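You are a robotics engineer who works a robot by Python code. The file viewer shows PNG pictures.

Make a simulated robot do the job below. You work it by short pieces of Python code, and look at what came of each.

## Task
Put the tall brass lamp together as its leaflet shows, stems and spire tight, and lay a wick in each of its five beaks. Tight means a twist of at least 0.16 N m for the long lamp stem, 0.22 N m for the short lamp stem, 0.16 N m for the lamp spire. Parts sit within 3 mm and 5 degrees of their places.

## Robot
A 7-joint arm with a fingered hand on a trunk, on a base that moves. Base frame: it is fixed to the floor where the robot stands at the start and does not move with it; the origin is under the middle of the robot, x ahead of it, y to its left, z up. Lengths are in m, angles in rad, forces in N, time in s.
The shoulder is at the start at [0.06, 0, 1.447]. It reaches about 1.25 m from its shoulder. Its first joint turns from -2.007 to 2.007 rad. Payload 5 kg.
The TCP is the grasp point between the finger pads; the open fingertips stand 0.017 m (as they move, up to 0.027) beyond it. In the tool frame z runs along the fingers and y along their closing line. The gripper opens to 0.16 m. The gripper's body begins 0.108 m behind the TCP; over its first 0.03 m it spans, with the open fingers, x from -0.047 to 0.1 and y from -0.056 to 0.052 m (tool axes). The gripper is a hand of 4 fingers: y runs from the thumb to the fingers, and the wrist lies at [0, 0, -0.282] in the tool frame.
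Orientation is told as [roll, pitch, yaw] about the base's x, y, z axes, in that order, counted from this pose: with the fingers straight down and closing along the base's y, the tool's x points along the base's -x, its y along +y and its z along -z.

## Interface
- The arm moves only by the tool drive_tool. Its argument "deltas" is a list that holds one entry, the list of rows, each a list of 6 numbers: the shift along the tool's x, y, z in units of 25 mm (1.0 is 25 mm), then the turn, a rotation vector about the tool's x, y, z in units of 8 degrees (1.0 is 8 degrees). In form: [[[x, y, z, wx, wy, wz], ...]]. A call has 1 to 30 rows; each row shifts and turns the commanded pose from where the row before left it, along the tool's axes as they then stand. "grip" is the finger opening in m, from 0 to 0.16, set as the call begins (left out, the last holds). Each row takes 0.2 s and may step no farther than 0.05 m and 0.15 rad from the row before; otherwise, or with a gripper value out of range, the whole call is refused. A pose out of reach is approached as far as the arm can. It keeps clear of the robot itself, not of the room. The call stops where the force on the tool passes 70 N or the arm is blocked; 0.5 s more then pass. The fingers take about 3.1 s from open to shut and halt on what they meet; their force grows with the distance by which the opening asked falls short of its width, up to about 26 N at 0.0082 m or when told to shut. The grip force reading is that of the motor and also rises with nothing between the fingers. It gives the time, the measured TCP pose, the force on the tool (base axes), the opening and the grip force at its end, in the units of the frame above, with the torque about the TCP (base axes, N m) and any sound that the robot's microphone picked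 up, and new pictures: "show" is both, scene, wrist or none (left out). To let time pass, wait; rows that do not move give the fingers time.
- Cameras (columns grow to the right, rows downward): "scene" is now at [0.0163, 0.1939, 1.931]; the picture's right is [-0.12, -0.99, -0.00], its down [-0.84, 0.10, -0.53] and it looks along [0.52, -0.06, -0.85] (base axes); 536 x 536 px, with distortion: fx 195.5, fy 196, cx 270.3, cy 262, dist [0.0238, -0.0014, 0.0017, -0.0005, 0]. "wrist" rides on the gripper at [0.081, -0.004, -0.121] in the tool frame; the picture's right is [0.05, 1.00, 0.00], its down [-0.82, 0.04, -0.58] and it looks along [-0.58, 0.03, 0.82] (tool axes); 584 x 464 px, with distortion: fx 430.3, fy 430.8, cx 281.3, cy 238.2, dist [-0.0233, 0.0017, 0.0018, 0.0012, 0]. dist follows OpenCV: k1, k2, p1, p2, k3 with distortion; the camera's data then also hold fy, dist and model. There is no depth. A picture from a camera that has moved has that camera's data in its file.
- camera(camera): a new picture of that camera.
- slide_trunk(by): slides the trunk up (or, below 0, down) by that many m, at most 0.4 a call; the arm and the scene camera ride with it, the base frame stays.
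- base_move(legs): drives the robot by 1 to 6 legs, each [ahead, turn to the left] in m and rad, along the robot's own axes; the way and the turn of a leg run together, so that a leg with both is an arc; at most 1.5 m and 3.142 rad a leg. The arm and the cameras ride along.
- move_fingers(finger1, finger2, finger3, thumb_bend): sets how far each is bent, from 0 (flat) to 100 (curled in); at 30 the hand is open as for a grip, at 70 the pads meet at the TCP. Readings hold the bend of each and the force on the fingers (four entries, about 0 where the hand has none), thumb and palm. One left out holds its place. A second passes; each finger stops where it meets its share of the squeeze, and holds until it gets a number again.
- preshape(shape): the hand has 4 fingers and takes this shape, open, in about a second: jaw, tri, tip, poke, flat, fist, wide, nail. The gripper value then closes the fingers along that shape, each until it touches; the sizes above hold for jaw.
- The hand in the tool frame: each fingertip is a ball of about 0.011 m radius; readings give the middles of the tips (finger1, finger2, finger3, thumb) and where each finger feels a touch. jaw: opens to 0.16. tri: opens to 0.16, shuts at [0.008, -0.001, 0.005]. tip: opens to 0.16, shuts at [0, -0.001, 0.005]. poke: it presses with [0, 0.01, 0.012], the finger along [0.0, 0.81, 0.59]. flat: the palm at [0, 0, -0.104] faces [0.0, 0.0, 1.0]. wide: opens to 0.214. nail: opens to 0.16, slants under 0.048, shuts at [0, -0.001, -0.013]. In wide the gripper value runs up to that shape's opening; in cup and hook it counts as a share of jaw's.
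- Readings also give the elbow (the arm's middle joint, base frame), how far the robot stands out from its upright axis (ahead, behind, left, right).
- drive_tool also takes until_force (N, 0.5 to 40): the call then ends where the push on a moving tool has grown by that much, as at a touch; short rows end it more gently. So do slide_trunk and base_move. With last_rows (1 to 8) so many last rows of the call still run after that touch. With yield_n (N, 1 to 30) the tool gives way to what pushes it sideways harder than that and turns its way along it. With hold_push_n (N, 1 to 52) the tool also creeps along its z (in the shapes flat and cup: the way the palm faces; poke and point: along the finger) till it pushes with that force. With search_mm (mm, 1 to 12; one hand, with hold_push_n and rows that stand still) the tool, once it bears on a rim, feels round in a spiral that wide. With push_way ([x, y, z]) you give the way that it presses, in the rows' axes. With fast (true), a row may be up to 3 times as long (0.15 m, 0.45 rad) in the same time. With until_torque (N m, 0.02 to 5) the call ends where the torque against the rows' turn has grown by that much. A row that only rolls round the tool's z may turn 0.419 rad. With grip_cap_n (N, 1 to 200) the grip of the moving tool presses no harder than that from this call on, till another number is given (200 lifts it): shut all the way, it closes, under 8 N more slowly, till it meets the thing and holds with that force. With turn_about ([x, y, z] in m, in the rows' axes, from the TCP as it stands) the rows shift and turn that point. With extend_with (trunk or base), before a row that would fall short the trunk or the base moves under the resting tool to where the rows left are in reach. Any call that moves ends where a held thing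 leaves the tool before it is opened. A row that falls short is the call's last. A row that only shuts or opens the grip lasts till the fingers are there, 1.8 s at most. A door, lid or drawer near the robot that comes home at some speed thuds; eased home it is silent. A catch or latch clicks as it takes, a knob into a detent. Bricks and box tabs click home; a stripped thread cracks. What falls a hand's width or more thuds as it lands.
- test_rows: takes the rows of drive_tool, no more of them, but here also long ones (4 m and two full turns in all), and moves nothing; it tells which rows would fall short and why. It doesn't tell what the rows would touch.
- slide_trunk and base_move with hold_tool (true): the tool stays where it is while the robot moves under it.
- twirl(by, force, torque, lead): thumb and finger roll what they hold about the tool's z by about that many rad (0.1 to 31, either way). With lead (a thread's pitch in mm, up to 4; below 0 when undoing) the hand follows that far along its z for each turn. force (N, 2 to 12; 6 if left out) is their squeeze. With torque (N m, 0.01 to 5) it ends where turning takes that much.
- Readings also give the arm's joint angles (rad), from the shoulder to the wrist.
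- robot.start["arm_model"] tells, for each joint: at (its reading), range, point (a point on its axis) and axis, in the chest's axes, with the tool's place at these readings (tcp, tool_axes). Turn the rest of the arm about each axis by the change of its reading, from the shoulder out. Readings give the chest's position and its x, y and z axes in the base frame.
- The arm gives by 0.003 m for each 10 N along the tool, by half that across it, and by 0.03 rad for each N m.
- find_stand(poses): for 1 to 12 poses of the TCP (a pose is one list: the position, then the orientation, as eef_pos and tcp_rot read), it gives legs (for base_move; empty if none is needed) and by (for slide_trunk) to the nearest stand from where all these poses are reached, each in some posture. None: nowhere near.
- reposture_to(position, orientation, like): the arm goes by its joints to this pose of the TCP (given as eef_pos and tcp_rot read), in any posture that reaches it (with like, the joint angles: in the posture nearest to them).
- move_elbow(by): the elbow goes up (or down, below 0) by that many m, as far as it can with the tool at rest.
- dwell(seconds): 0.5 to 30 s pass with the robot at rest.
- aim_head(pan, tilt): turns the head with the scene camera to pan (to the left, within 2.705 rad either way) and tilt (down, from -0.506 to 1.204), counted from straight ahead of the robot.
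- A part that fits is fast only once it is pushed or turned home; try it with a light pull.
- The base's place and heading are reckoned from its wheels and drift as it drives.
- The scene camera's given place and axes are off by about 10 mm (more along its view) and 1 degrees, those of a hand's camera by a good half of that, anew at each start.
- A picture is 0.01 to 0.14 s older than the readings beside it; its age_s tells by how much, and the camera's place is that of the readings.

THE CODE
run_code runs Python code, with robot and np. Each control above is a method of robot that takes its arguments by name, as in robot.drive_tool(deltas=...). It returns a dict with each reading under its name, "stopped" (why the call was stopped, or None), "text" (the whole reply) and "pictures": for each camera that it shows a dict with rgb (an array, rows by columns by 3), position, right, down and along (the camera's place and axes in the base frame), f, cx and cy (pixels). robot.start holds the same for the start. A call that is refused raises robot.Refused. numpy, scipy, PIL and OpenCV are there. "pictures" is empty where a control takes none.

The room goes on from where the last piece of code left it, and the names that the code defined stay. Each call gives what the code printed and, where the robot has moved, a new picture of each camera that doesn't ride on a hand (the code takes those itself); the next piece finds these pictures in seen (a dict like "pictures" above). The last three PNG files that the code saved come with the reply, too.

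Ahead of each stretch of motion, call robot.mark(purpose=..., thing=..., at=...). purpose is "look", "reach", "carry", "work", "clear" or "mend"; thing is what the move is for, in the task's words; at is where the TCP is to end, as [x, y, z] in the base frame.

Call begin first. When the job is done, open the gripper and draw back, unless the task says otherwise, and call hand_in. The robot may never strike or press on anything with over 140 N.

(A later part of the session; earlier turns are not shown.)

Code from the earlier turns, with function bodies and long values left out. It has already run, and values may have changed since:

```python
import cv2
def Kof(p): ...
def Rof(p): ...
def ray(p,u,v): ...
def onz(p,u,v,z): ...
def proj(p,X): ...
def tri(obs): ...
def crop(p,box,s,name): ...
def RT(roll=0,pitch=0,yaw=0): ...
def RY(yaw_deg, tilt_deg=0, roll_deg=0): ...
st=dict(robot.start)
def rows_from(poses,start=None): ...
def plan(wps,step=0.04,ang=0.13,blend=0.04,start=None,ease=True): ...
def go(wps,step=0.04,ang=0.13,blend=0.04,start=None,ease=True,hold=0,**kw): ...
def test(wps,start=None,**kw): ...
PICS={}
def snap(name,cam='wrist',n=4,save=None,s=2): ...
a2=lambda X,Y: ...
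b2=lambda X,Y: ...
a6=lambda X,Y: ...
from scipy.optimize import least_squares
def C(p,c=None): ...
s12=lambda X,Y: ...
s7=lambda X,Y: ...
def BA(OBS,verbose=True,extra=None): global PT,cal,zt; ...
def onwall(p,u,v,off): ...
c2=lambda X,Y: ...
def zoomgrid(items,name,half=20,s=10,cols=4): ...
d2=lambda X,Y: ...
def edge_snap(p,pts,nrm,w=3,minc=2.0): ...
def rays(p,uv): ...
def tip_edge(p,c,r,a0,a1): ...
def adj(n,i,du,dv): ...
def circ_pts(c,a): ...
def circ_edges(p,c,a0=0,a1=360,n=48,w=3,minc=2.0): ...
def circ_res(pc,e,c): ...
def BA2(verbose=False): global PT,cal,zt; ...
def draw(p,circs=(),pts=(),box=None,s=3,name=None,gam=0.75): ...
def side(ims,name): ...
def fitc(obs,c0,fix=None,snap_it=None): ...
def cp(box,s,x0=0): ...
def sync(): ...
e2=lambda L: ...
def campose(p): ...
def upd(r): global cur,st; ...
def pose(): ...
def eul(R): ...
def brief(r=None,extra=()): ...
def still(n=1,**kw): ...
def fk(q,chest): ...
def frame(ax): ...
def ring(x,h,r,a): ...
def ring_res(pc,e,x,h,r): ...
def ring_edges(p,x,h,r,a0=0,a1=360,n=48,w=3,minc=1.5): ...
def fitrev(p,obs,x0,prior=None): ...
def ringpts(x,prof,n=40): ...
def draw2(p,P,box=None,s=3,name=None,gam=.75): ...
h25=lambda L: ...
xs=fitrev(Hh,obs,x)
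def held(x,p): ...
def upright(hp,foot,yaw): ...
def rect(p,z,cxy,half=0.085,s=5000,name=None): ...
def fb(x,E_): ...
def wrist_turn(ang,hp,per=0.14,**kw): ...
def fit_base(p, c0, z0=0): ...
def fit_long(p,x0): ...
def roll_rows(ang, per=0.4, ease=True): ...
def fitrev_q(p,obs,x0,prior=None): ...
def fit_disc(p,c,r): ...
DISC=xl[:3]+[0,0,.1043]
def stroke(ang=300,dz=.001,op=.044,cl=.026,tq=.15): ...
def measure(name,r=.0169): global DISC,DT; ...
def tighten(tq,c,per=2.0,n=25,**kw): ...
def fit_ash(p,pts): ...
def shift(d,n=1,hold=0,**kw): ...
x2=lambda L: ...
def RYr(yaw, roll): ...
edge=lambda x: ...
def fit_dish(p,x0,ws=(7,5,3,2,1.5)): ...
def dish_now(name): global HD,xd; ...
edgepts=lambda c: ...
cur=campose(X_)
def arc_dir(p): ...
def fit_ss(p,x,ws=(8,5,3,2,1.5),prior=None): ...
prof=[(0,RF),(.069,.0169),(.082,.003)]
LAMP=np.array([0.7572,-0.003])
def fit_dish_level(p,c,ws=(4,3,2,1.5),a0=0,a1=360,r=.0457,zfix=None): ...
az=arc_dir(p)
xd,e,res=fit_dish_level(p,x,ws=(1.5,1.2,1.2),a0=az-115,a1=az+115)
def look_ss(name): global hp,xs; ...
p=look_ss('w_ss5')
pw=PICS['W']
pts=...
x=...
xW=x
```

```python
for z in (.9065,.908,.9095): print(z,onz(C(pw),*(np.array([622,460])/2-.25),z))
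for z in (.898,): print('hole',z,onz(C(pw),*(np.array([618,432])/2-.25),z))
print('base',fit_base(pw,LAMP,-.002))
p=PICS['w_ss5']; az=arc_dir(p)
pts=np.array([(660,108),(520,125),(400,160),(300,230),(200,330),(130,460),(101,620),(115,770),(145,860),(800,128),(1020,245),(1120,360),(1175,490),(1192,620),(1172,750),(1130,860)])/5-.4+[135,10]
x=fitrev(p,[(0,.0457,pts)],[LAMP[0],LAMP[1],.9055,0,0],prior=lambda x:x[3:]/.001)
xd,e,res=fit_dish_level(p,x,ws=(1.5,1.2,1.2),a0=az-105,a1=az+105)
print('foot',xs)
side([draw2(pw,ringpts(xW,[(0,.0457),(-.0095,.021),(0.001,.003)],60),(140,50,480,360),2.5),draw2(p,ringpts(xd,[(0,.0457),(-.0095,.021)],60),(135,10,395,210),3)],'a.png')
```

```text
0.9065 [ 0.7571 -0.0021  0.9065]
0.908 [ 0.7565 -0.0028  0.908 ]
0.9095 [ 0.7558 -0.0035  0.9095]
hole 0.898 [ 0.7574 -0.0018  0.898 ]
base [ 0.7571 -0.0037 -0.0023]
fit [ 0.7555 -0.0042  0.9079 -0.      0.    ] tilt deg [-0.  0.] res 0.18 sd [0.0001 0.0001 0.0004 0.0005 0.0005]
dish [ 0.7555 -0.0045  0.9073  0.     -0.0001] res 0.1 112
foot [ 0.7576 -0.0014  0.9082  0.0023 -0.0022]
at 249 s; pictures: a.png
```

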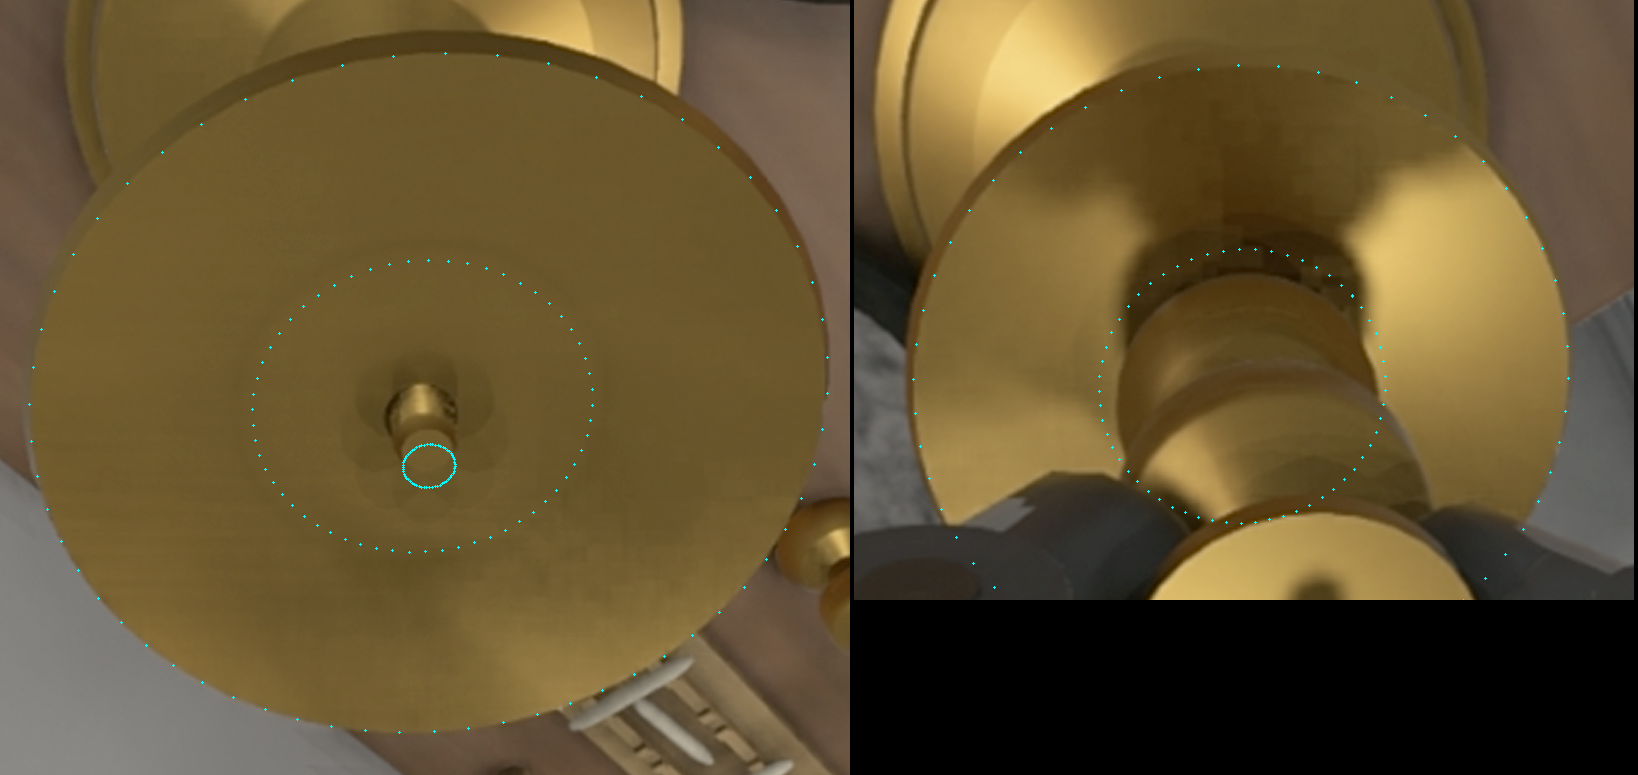

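```python
hp=held(xs,PICS['w_ss5'])
R=cur[1]; v=(R.T@np.array([-.0004,-.0012,0])/2/.025).tolist()
r=upd(robot.drive_tool(deltas=[[v+[0.,0.,0.]]*2+[[0.]*6]*5],hold_push_n=2,push_way=(-hp[1]).tolist())); brief(); print(r['text'][:600])
p=look_ss('w_ss6'); draw2(p,ringpts(xs,prof),None,2,'a.png'); print(fit_base(p,LAMP,-.002))
```

```text
pose [ 0.7562 -0.0032  0.9644] [   6.66    0.88 -135.27] | stopped None | time_s 250.1 | eef_pos [0.7551, -0.0038, 0.9638] | ft_force [-1.8, -0.8, -0.2] | ft_torque [0.07, 0.04, -0.01] | width 0.0201 | finger_force 18.1 | q7 -2.777 []
time_s: 250.1
eef_pos: [0.7551, -0.0038, 0.9638]
tcp_rot: [0.116, 0.016, -2.358]
ft_force: [-1.8, -0.8, -0.2]
mean force: [-0.56, -0.46, -3.22]
ft_torque: [0.07, 0.04, -0.01]
width: 0.0201
finger_force: 18.1
shape: tip
bend: [27.0, 67.0, 27.0, 64.0]
finger forces: [0.0, 26.4, 0.1, 0.0, 20.3, 0.0]
fingertips: [[0.0303, 0.0955, 0.0043], [0.0004, 0.0174, 0.0054], [-0.0303, 0.0937, 0.0039], [-0.0006, -0.0219, 0.0025]]
touch: [-, [0.0023, 0.0142, 0.0059], -, [0.0, -0.0159, 0.0018]]
joint angles: [-0.25, 1.086, -0.302, 1.698, -2.566, -0.344, -2.777]
elbow: [0.5096, 0.1022, 1.6406]
joints allow a tur
stem foot [ 0.7563 -0.0025  0.9046] tilt [-0.05 -0.29] (array([-0.0004, -0.0073,  0.0593]), array([ 0.0112,  0.119 , -0.9928]))
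[ 0.7563 -0.0014 -0.0013]
at 250 s; pictures: scene, a.png
```

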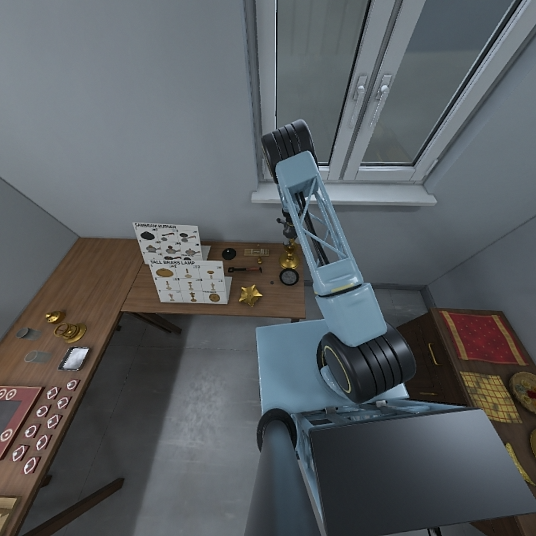

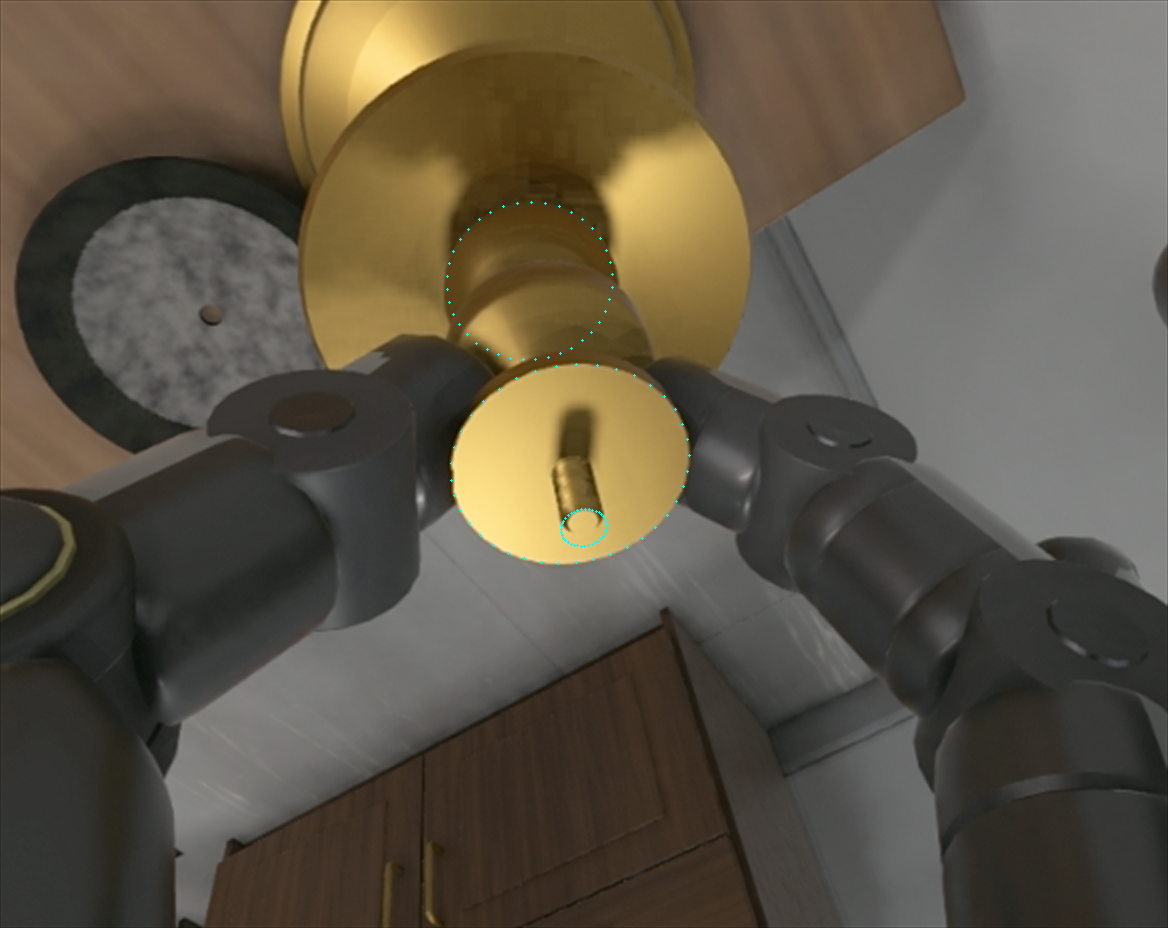

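```python
hp=held(xs,PICS['w_ss6'])
# turn about the true vertical through the foot
hpv=(hp[0]+np.array([.0005,0,0]),cur[1].T@np.array([0,0,1.]))
robot.mark(purpose='work',thing='short lamp stem',at=[0.7565,-0.0028,0.962])
r=wrist_turn(np.radians(180),hpv,hold_push_n=5,until_torque=.2); print(r['text'][:300])
p=look_ss('w_ss7'); draw2(p,ringpts(xs,prof),None,2,'a.png'); print(fit_base(p,LAMP,-.002))
```

```text
pose [ 0.7571 -0.0021  0.9653] [ 6.58  1.33 44.92] | stopped None | time_s 255.2 | eef_pos [0.7561, -0.0008, 0.963] | ft_force [-0.9, -0.5, 1.6] | ft_torque [-0.05, 0.04, 0.02] | width 0.0208 | finger_force 18.6 | q7 -0.016 []
time_s: 255.2
eef_pos: [0.7561, -0.0008, 0.963]
tcp_rot: [0.113, 0.022, 0.785]
ft_force: [-0.9, -0.5, 1.6]
ft_torque: [-0.05, 0.04, 0.02]
width: 0.0208
finger_force: 18.6
shape: tip
bend: [27.0, 67.0, 27.0, 65.0]
finger forces: [0.0, 24.8, 0.1, 0.1, 20.5, 0.0]
fingertips: [[0.0303, 0.0955, 0.0043], 
stem foot [ 0.7571 -0.0027  0.9054] tilt [-0.01  0.45] (array([-0.0009, -0.0073,  0.0595]), array([ 0.0177,  0.1202, -0.9926]))
[ 0.7575 -0.0036  0.001 ]
at 255 s; pictures: scene, a.png
```

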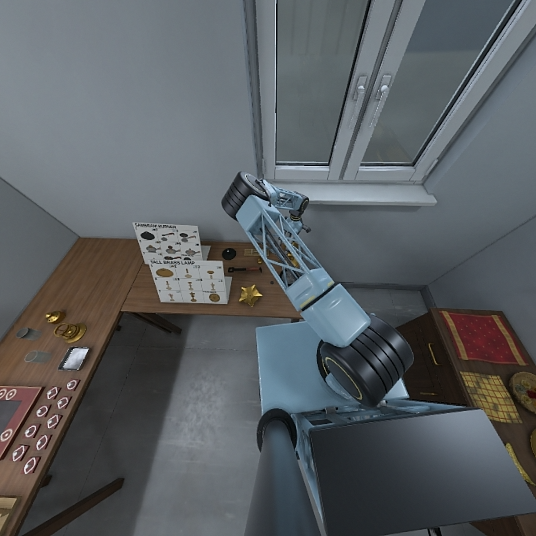

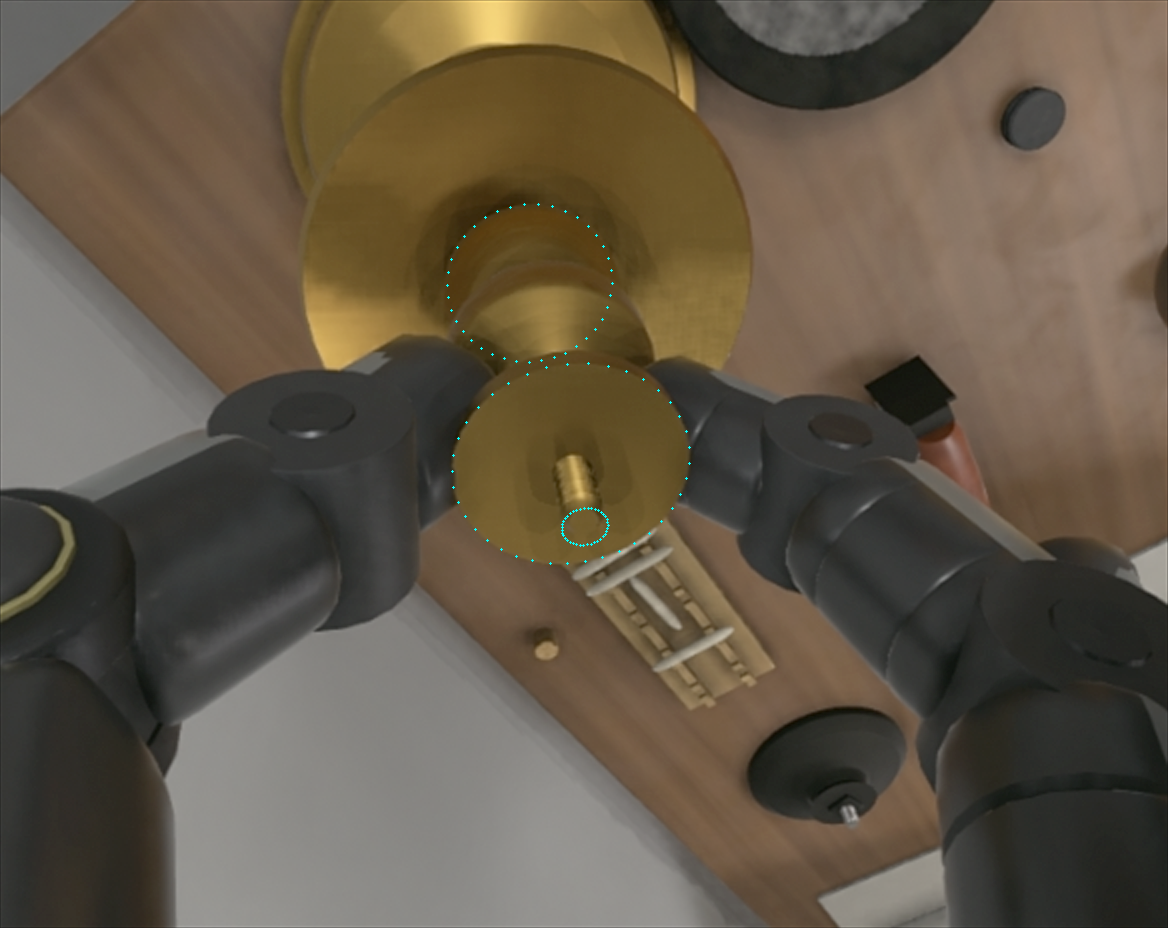

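```python
import io,contextlib
def quiet(f,*a,**k):
    with contextlib.redirect_stdout(io.StringIO()): return f(*a,**k)
def dish_in(p):
    az=arc_dir(p); 
    x=np.r_[LAMP,.9055]; tp,R=campose(p); cam=np.array(C(p)['position']); x=cam+(x-cam)*(1-.02)
    return quiet(fit_dish_level,p,x,ws=(2,1.5,1.2,1.2),a0=az-100,a1=az+100)[0]
LAMP=np.array([0.7568,-0.0028])
for k in ('w_ss5','w_ss6','w_ss7'):
    p=PICS[k]; tp,R=campose(p); a=R@hp[1]
    x,_=quiet(fit_ss,p,np.r_[tp+R@hp[0],a[0]/a[2],a[1]/a[2]],ws=(4,3,2,1.5)); xd=dish_in(p); print(k,x[:3],xd[:3],x[2]-xd[2])
top=xs[:3]+.069*np.array([xs[3],xs[4],1]); print(top)
tgt=(np.array([xs[0],xs[1],top[2]+.0025]),RY(45))
rows=[[0.]*6]*3+rows_from(plan([tgt],step=.006,ang=.06,ease=False))+roll_rows(-np.radians(185))
r=upd(robot.drive_tool(deltas=[rows],grip=.046,grip_cap_n=10)); brief()
DT=np.array([0,0,.0025]); p,h=measure('w_ss8'); print(dish_in(p)); draw(p,circs=[np.r_[DISC,.0169]],s=2,name='a.png')
```

```text
w_ss5 [ 0.7576 -0.0014  0.9082] [ 0.7574 -0.0019  0.9085] -0.00028716364319192333
w_ss6 [ 0.7563 -0.0025  0.9046] [ 0.757  -0.0016  0.9096] -0.0049513982674631585
w_ss7 [ 0.7571 -0.0027  0.9054] [ 0.7567 -0.0036  0.911 ] -0.005595348372787523
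[ 0.7571 -0.0022  0.9744]
pose [ 0.7584 -0.0005  0.9725] [   0.42    0.13 -129.25] | stopped None | time_s 260.2 | eef_pos [0.7585, -0.0005, 0.9728] | ft_force [0.1, -0.2, -0.4] | ft_torque [-0.02, 0.01, 0.0] | width 0.0447 | finger_force 0.0 | q7 -2.936 []
w_ss8 disc [ 0.7584 -0.0002  0.9699] in tool [ 0.0001 -0.0002  0.0027] base [ 0.756  -0.0012 -0.0015] height over base ref 0.9714
[ 0.7569 -0.0015  0.9069 -0.     -0.    ]
at 260 s; pictures: scene, a.png
```

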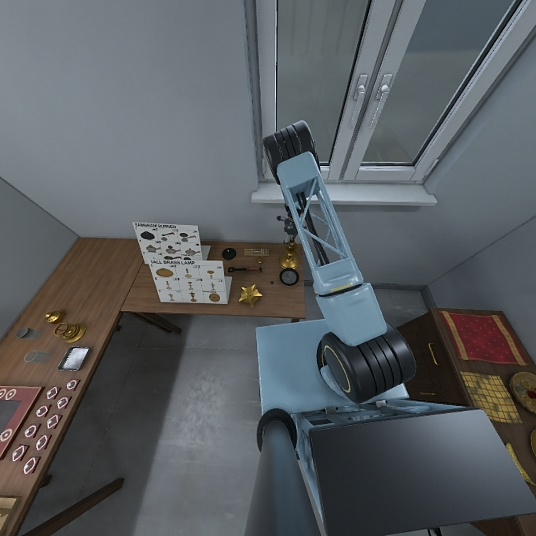

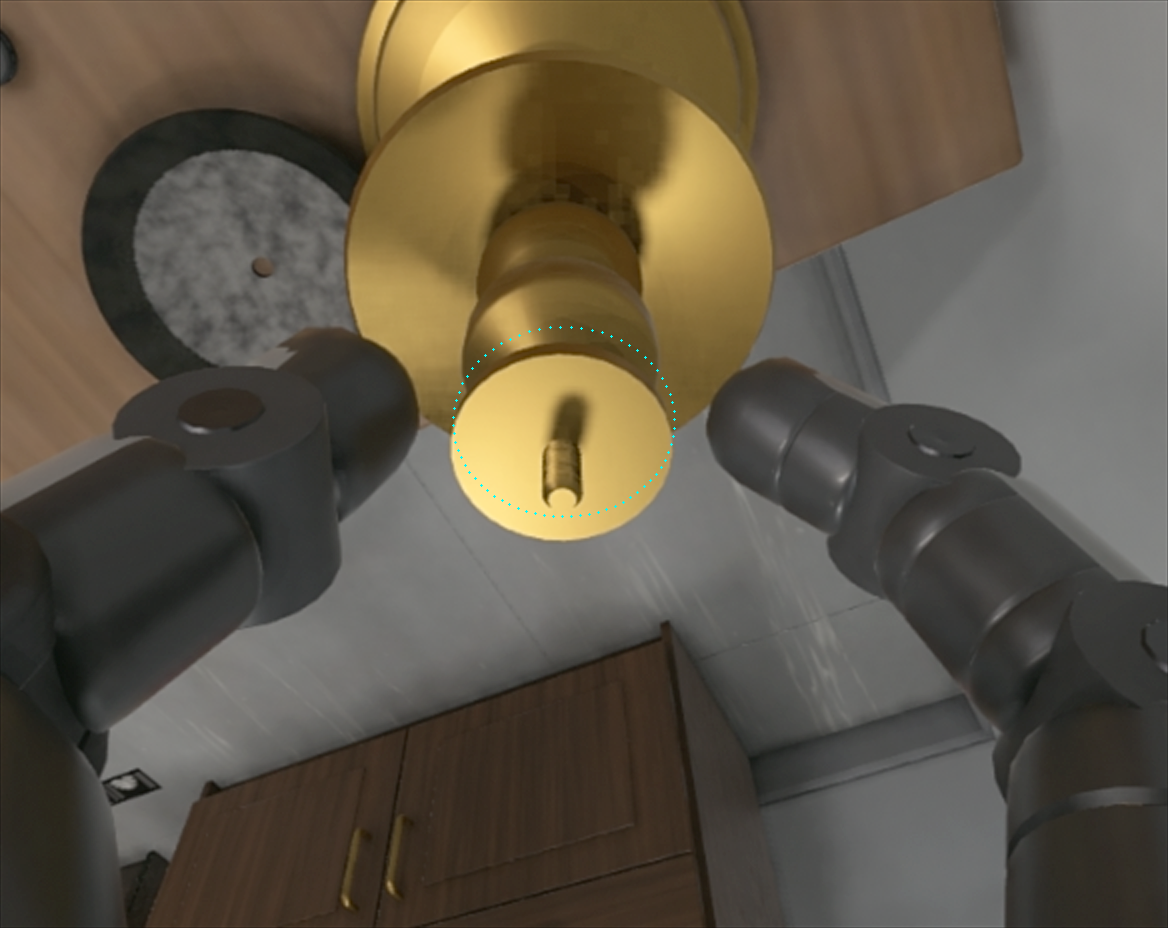

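```python
DT=np.array([-0.001,0,-.001]); p,h=measure('w_ss8'); xd=dish_in(p); print(xd, DISC[2]-xd[2]); draw(p,circs=[np.r_[DISC,.0169]],s=2,name='a.png'); print(st['eef_pos'],st["joints allow a turn about the tool's z of"])
```

```text
w_ss8 disc [ 0.7561 -0.0028  0.9718] in tool [-0.0033 -0.0004  0.0008] base [ 0.7561 -0.0011 -0.0016] height over base ref 0.9734
[ 0.7569 -0.0016  0.9064 -0.     -0.    ] 0.06532900720767487
[0.7585, -0.0005, 0.9728] [6.283, -0.349]
at 260 s; pictures: a.png
```

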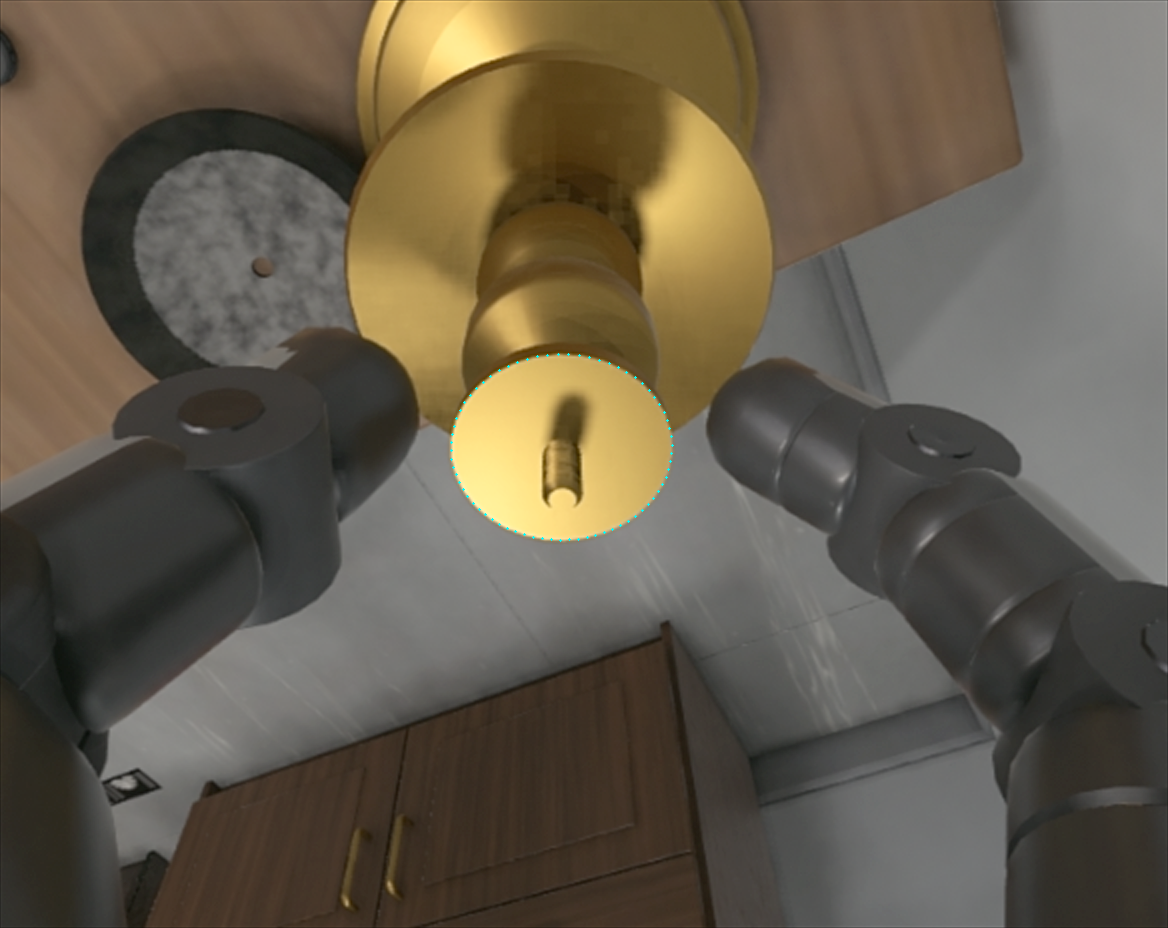

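```python
r=upd(robot.drive_tool(deltas=[[[-.0021/.025,-.0003/.025,-.0012/.025,0,0,0],[0.]*6]+roll_rows(np.radians(340))],grip=.026,until_torque=.15)); brief(extra=('finger forces',))
DT=np.array([-0.001,0,.003]); p,h=measure('w_ss9'); xd=dish_in(p); print(xd, DISC[2]-xd[2]); draw(p,circs=[np.r_[DISC,.0169]],s=2,name='a.png')
```

```text
pose [ 0.7561 -0.0033  0.9735] [   0.21    0.12 -109.96] | stopped None | time_s 265.0 | eef_pos [0.7551, -0.0022, 0.9739] | ft_force [0.3, -0.7, 0.0] | ft_torque [-0.03, 0.01, 0.02] | width 0.0299 | finger_force 10.1 | finger forces [0.0, 8.4, 0.1, 0.1, 7.7, 0.0] | q7 2.59 []
w_ss9 disc [ 0.7564 -0.0034  0.9707] in tool [0.     0.0003 0.0028] base [ 0.7564 -0.0016 -0.0031] height over base ref 0.9738
[ 0.7569 -0.0019  0.9093  0.     -0.    ] 0.06133719071643351
at 265 s; pictures: scene, a.png
```

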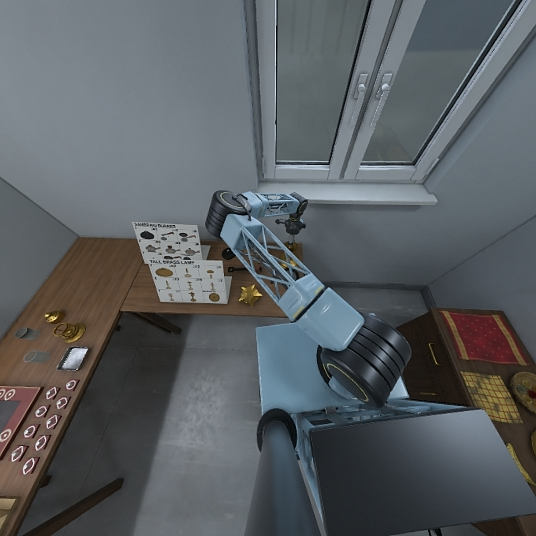

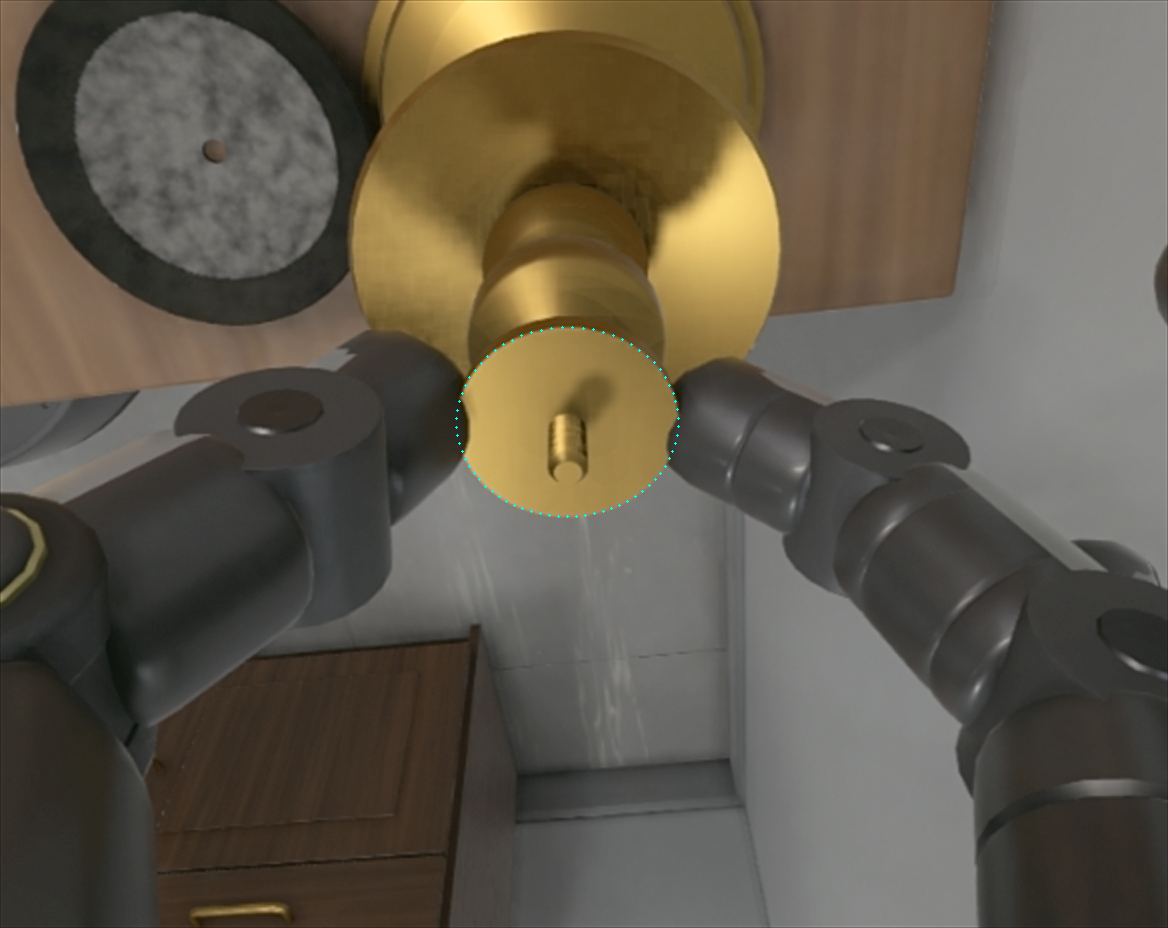

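```python
def rec(name):
    p,h=measure(name); return p
for i in range(2):
    r=stroke(330,dz=.0013,op=.044,cl=.026,tq=.12)
    p=rec('w_ss1%d'%i)
    if r['stopped']: break
draw(p,circs=[np.r_[DISC,.0169]],s=2,name='a.png')
```

```text
pose [ 0.7573 -0.0032  0.9754] [   0.45    0.2  -139.74] | stopped None | time_s 270.2 | eef_pos [0.7567, -0.0035, 0.9739] | ft_force [-0.5, 0.8, -0.3] | ft_torque [-0.04, 0.03, -0.02] | width 0.0435 | finger_force 0.0 | q7 -2.765 []
pose [ 0.7561 -0.0025  0.9734] [   0.03   -0.09 -109.98] | stopped None | time_s 274.8 | eef_pos [0.7548, -0.0027, 0.9733] | ft_force [-1.1, -1.9, -0.5] | ft_torque [0.0, -0.01, 0.06] | width 0.0296 | finger_force 10.7 | finger forces [0.0, 8.6, 0.1, 0.0, 8.3, 0.0] | q7 2.597 []
w_ss10 disc [ 0.7562 -0.0028  0.9713] in tool [-0.0003  0.0002  0.0021] base [ 0.7559 -0.0011 -0.0009] height over base ref 0.9722
pose [ 0.7557 -0.003   0.9733] [   0.17    0.45 -139.6 ] | stopped None | time_s 280.2 | eef_pos [0.7543, -0.0023, 0.9748] | ft_force [-0.1, -0.2, -0.1] | ft_torque [0.02, 0.0, -0.02] | width 0.0456 | finger_force 0.0 | q7 -2.81 []
pose [ 0.7557 -0.0025  0.9715] [   0.19    0.08 -110.01] | stopped None | time_s 284.7 | eef_pos [0.755, -0.002, 0.9712] | ft_force [0.3, 1.4, 1.0] | ft_torque [0.04, -0.01, 0.05] | width 0.0305 | finger_force 9.4 | finger forces [0.0, 7.7, 0.0, 0.1, 8.1, 0.0] | q7 2.588 []
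w_ss11 disc [ 0.7564 -0.0026  0.9696] in tool [0.0001 0.0007 0.0019] base [ 0.7564 -0.0002 -0.0026] height over base ref 0.9722
at 285 s; pictures: scene, a.png
```

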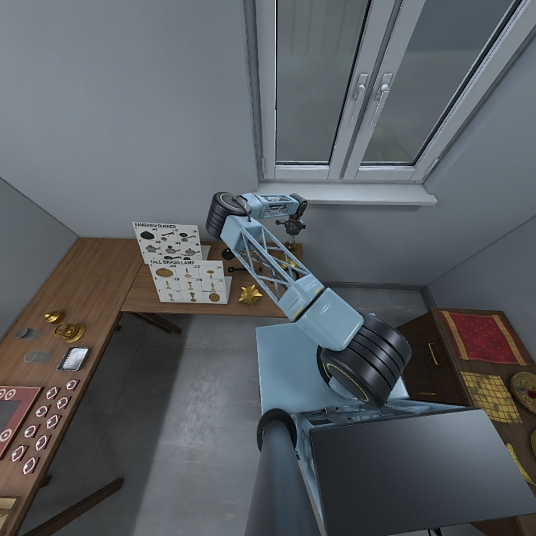

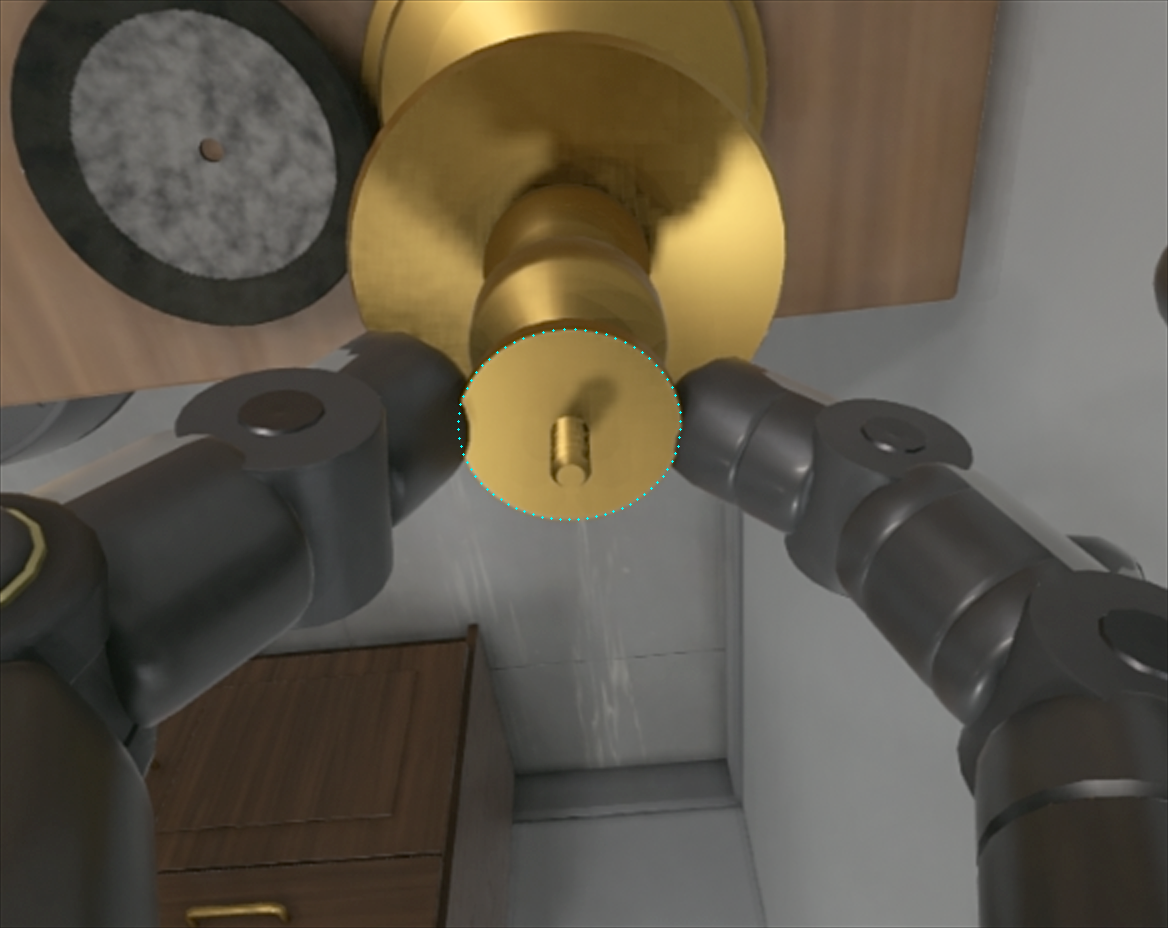

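```python
def widths(p):
    tp,R=campose(p); d=fit_disc(p,tp+R@np.array([0,0.0003,.0023]),.0169)
    az=arc_dir(p); out=[]
    x=np.r_[d[0]+.0003,d[1]+.0013,d[2]-.061,0,0]
    for w in (4,3,2,1.5):
        e=np.vstack([ring_edges(p,x,0,.0457,az-110,az-45,n=40,w=w),ring_edges(p,x,0,.0457,az+45,az+110,n=40,w=w)])
        x=fitrev_q(p,[(0,.0457,e)],x,prior=lambda x:x[3:]/.001)
    return d,x[:3],d[2]-x[2]
for k in ('w_ss9','w_ss10','w_ss11'): print(k,*widths(PICS[k]))
side([draw(PICS[k],box=(220,70,350,200),s=4,gam=.6) for k in ('w_ss8','w_ss9','w_ss11')],'a.png')
```

```text
w_ss9 [ 0.7564 -0.0034  0.9707] [ 0.7559 -0.0028  0.908 ] 0.06261343886658233
w_ss10 [ 0.7562 -0.0028  0.9713] [ 0.756  -0.0034  0.9075] 0.06385871705557833
w_ss11 [ 0.7564 -0.0026  0.9696] [ 0.7562 -0.003   0.907 ] 0.06261444112195347
at 285 s; pictures: a.png
```

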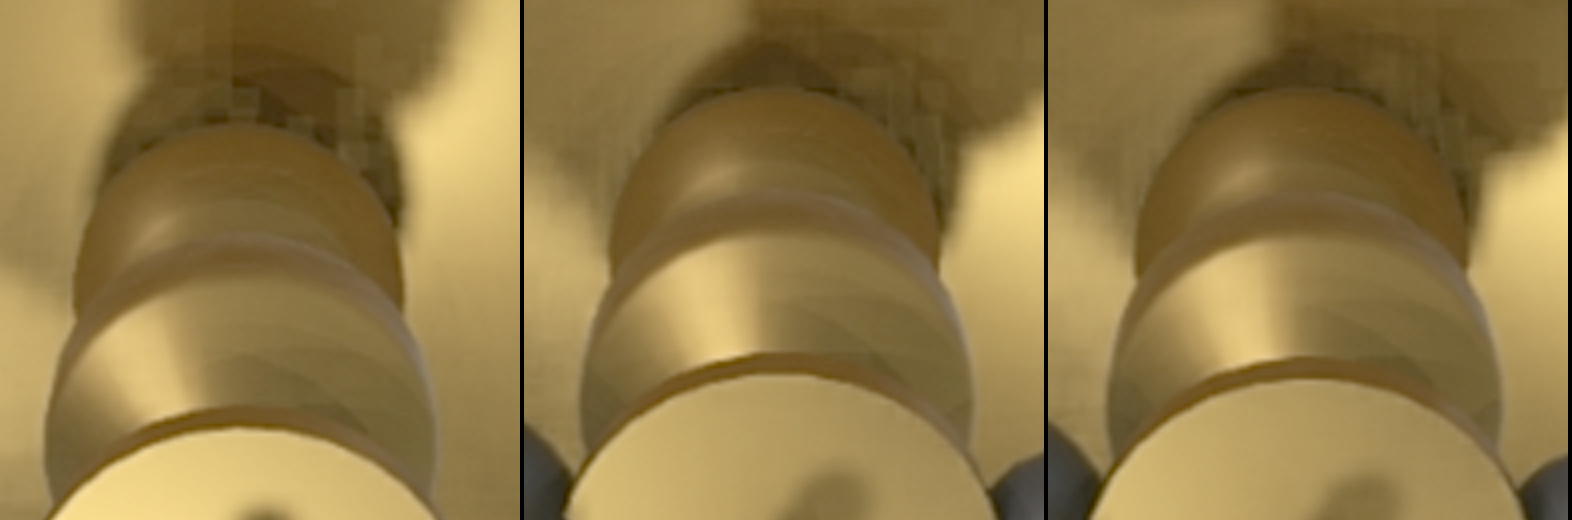

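```python
def gray(p): return p['rgb'].astype(np.float32)@np.array([.5,.4,.1],np.float32)
def reg(pa,pb,mask):
    W=np.eye(2,3,dtype=np.float32); a=cv2.GaussianBlur(gray(pa),(0,0),1); b=cv2.GaussianBlur(gray(pb),(0,0),1)
    ys,xs_=np.nonzero(mask); c=np.array([xs_.mean(),ys.mean()]); from scipy.ndimage import map_coordinates as mc
    def f(x):
        u=c[0]+(xs_-c[0])*(1+x[0])+x[1]; v=c[1]+(ys-c[1])*(1+x[0])+x[2]
        return mc(b,[v,u],order=1)*(1+x[3])-a[ys,xs_]
    s=least_squares(f,[0,0,0,0],x_scale=[.01,1,1,.1],loss='soft_l1',f_scale=3,diff_step=None); return s.x.round(4),c.round(1)
def ringmask(p,x,r,a0,a1,w=5):
    m=np.zeros(p['rgb'].shape[:2],np.uint8)
    q=proj(C(p),ring(np.r_[x[:3],0,0],0,r,np.radians(np.linspace(a0,a1,60)))); cv2.polylines(m,[np.round(q).astype(np.int32)],False,1,2*w); return m>0
pa=PICS['w_ss9']; d,x,_=widths(pa); az=arc_dir(pa)
md=ringmask(pa,x,.0457,az-100,az+100); mt=ringmask(pa,d,.0169,az-60,az+60,3)|ringmask(pa,d,.0169,az+125,az+235,3)
for k in ('w_ss10','w_ss11'): print(k,'dish',reg(pa,PICS[k],md),'disc',reg(pa,PICS[k],mt))
```

```text
w_ss10 dish (array([0.0076, 0.0687, 1.3204, 0.0483]), array([283.5,  70. ])) disc (array([-0.0025, -0.4386,  1.8774,  0.0399]), array([283.7, 208.2]))
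w_ss11 dish (array([0.0154, 0.8005, 1.1658, 0.0108]), array([283.5,  70. ])) disc (array([0.    , 0.9129, 1.1653, 0.0148]), array([283.7, 208.2]))
at 285 s; pictures: none, as the robot has not moved
```

```python
def stroke2(ang=330,dz=.001,op=.044,cl=.026,tq=.15,cap=14,dxy=(0,0)):
    r=upd(robot.drive_tool(deltas=[[[0.]*6]+roll_rows(-np.radians(ang))],grip=op,grip_cap_n=cap)); brief()
    r=upd(robot.drive_tool(deltas=[[[dxy[0]/.025,dxy[1]/.025,dz/.025,0,0,0],[0.]*6]+roll_rows(np.radians(ang))],grip=cl,until_torque=tq)); brief(extra=('finger forces',))
    return r
r=stroke2(330,dz=.001,tq=.12,cap=14)
p=rec('w_ss12'); print('dish',reg(pa,p,md),'disc',reg(pa,p,mt))
draw(p,circs=[np.r_[DISC,.0169]],s=2,name='a.png')
```

```text
pose [ 0.7579 -0.0012  0.9728] [   0.33    0.22 -139.53] | stopped None | time_s 289.9 | eef_pos [0.7569, -0.0013, 0.9728] | ft_force [0.1, 0.6, 0.2] | ft_torque [0.03, -0.01, -0.03] | width 0.0444 | finger_force 0.0 | q7 -2.847 []
pose [ 0.7569 -0.0028  0.9693] [   0.18    0.36 -110.11] | stopped None | time_s 294.4 | eef_pos [0.7557, -0.0031, 0.9694] | ft_force [-1.3, 2.1, -0.4] | ft_torque [0.05, 0.05, 0.03] | width 0.0289 | finger_force 9.1 | finger forces [0.1, 7.9, 0.0, 0.1, 7.9, 0.0] | q7 2.587 []
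w_ss12 disc [ 0.7567 -0.0036  0.9675] in tool [-0.0008  0.0001  0.0018] base [ 0.7565 -0.0018 -0.0034] height over base ref 0.9709
dish (array([ 0.0155, -0.7625,  5.7112,  0.0425]), array([283.5,  70. ])) disc (array([-0.0803, -0.1979,  0.1488, -0.0147]), array([283.7, 208.2]))
at 294 s; pictures: scene, a.png
```

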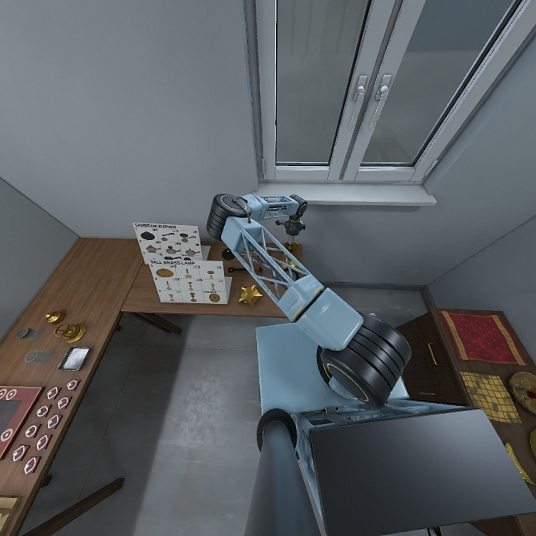

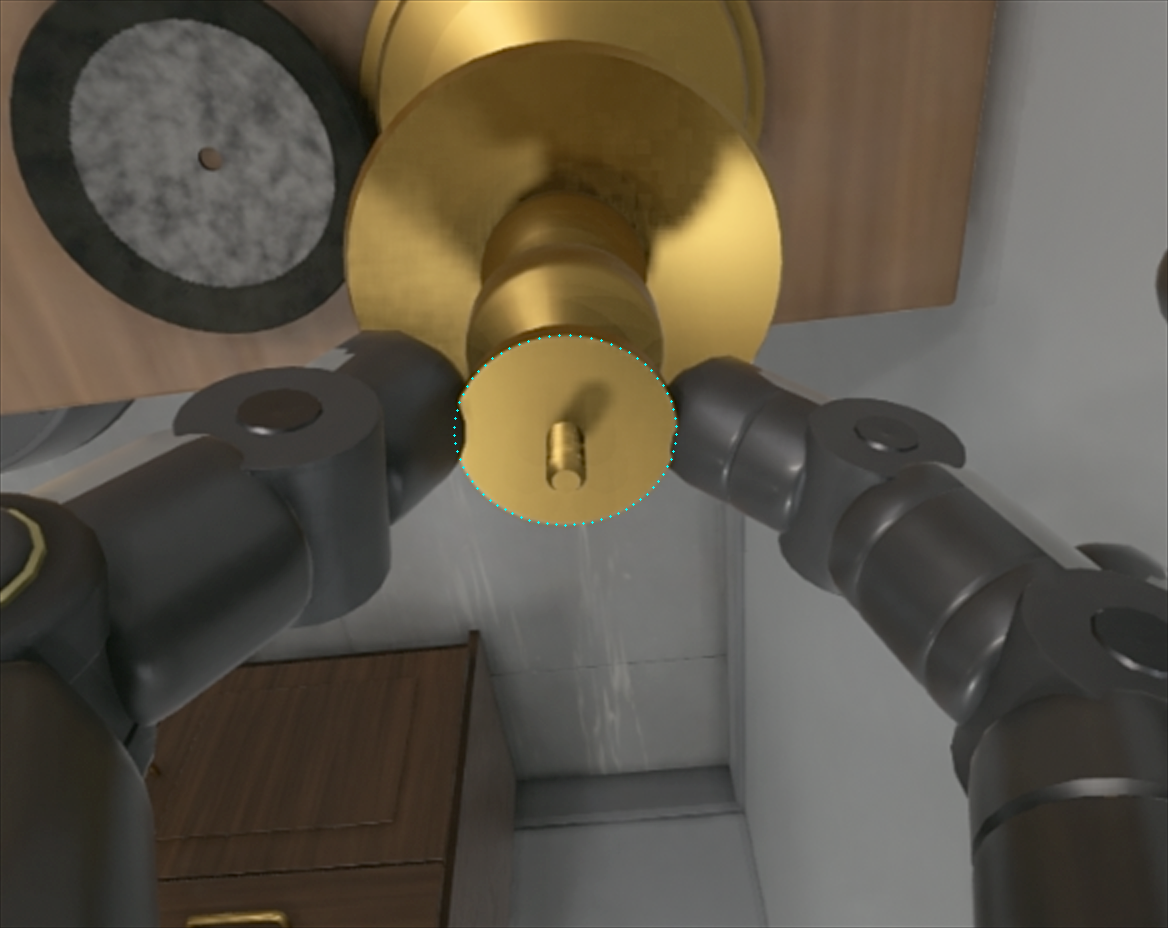

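```python
from scipy.ndimage import map_coordinates as mc
def reg3(pa,pb,mask,z,t0):
    ys,xs_=np.nonzero(mask); ca,cb=C(pa),C(pb)
    P=np.array([onz(ca,u,v,z) for u,v in zip(xs_[::2],ys[::2])]); t=np.r_[t0,0]
    for sg in (2.,1.):
        a=cv2.GaussianBlur(gray(pa),(0,0),sg)[ys[::2],xs_[::2]]; b=cv2.GaussianBlur(gray(pb),(0,0),sg)
        def f(x):
            q=proj(cb,P+x[:3]*.001); return mc(b,[q[:,1],q[:,0]],order=1)*(1+x[3])-a
        t=least_squares(f,t,x_scale=[1,1,1,.1],loss='soft_l1',f_scale=3,diff_step=None).x
    return t.round(2)
for k in ('w_ss10','w_ss11','w_ss12'):
    a_=reg3(pa,PICS[k],md,x[2],[0,0,0]); b_=reg3(pa,PICS[k],mt,d[2],[0,0,-2]); print(k,a_,b_,b_-a_)
side([draw(PICS[k],box=(220,70,350,200),s=4,gam=.6) for k in ('w_ss10','w_ss11','w_ss12')],'a.png')
```

```text
w_ss10 [-0.23  0.54  1.29  0.04] [-0.44 -0.13 -0.76  0.01] [-0.21 -0.67 -2.05 -0.03]
w_ss11 [0.01 0.95 0.69 0.01] [-0.13  0.48 -1.74  0.01] [-0.14 -0.47 -2.43  0.  ]
w_ss12 [ 0.17 -0.15  0.01  0.04] [ 0.29 -0.   -2.82  0.05] [ 0.12  0.15 -2.83  0.01]
at 294 s; pictures: a.png
```

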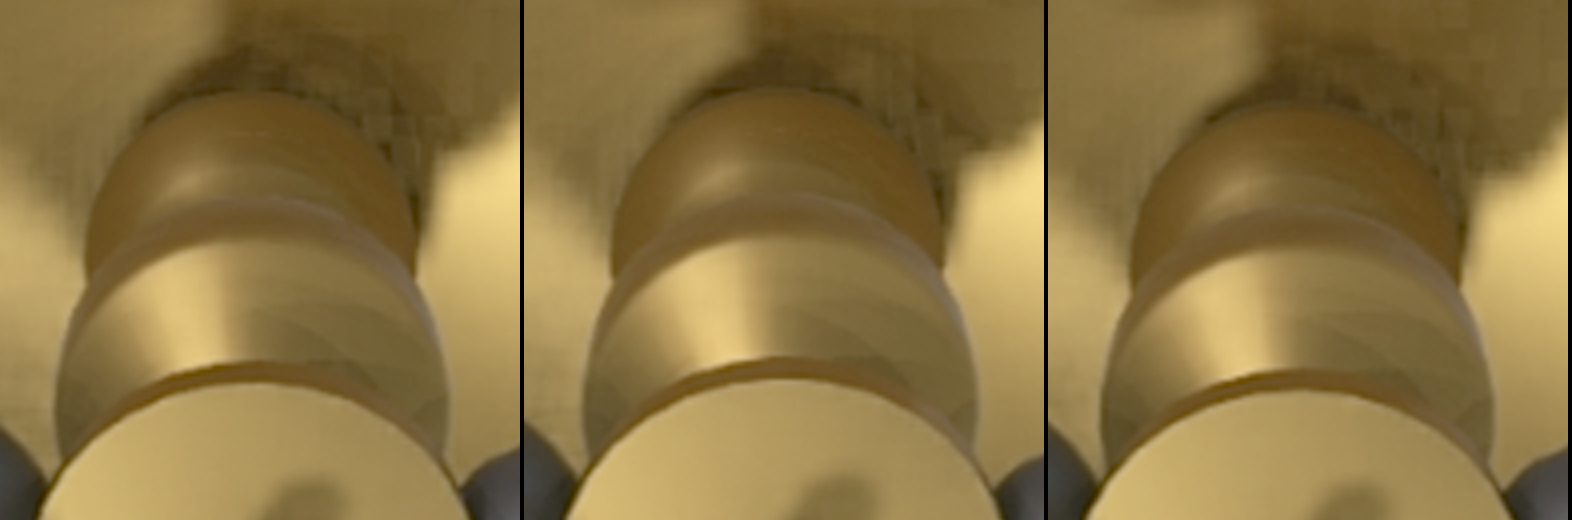

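```python
r=stroke2(330,dz=.0006,tq=.13,cap=16,cl=.023)
p=rec('w_ss13')
if abs(eul(cur[1])[2]+110)<15:
    a_=reg3(pa,p,md,x[2],[0,0,0]); b_=reg3(pa,p,mt,d[2],[0,0,-3]); print(a_,b_,b_-a_)
draw(p,circs=[np.r_[DISC,.0169]],s=2,name='a.png')
```

```text
pose [ 0.7575 -0.0047  0.9704] [   0.22    0.37 -139.49] | stopped None | time_s 299.8 | eef_pos [0.7533, -0.0032, 0.9706] | ft_force [0.8, -0.3, -1.1] | ft_torque [0.05, -0.03, -0.02] | width 0.0433 | finger_force 0.1 | q7 -2.658 []
pose [ 0.7535 -0.0034  0.9713] [ 0.21 -0.1   2.92] | stopped stopped in row 14: the held thing left the tool; the commanded pose is now the measured one | time_s 303.9 | eef_pos [0.7531, -0.0034, 0.9706] | ft_force [-0.5, -0.5, 1.0] | ft_torque [0.01, -0.01, -0.01] | width 0.0246 | finger_force 0.0 | finger forces [0.0, 0.0, 0.0, 0.0, 0.0, 0.0] | q7 0.648 []
w_ss13 disc [ 0.7546 -0.0051  0.9708] in tool [-0.0011 -0.0017  0.0005] base [ 0.7555 -0.0044 -0.0044] height over base ref 0.9751
at 304 s; pictures: scene, a.png
```

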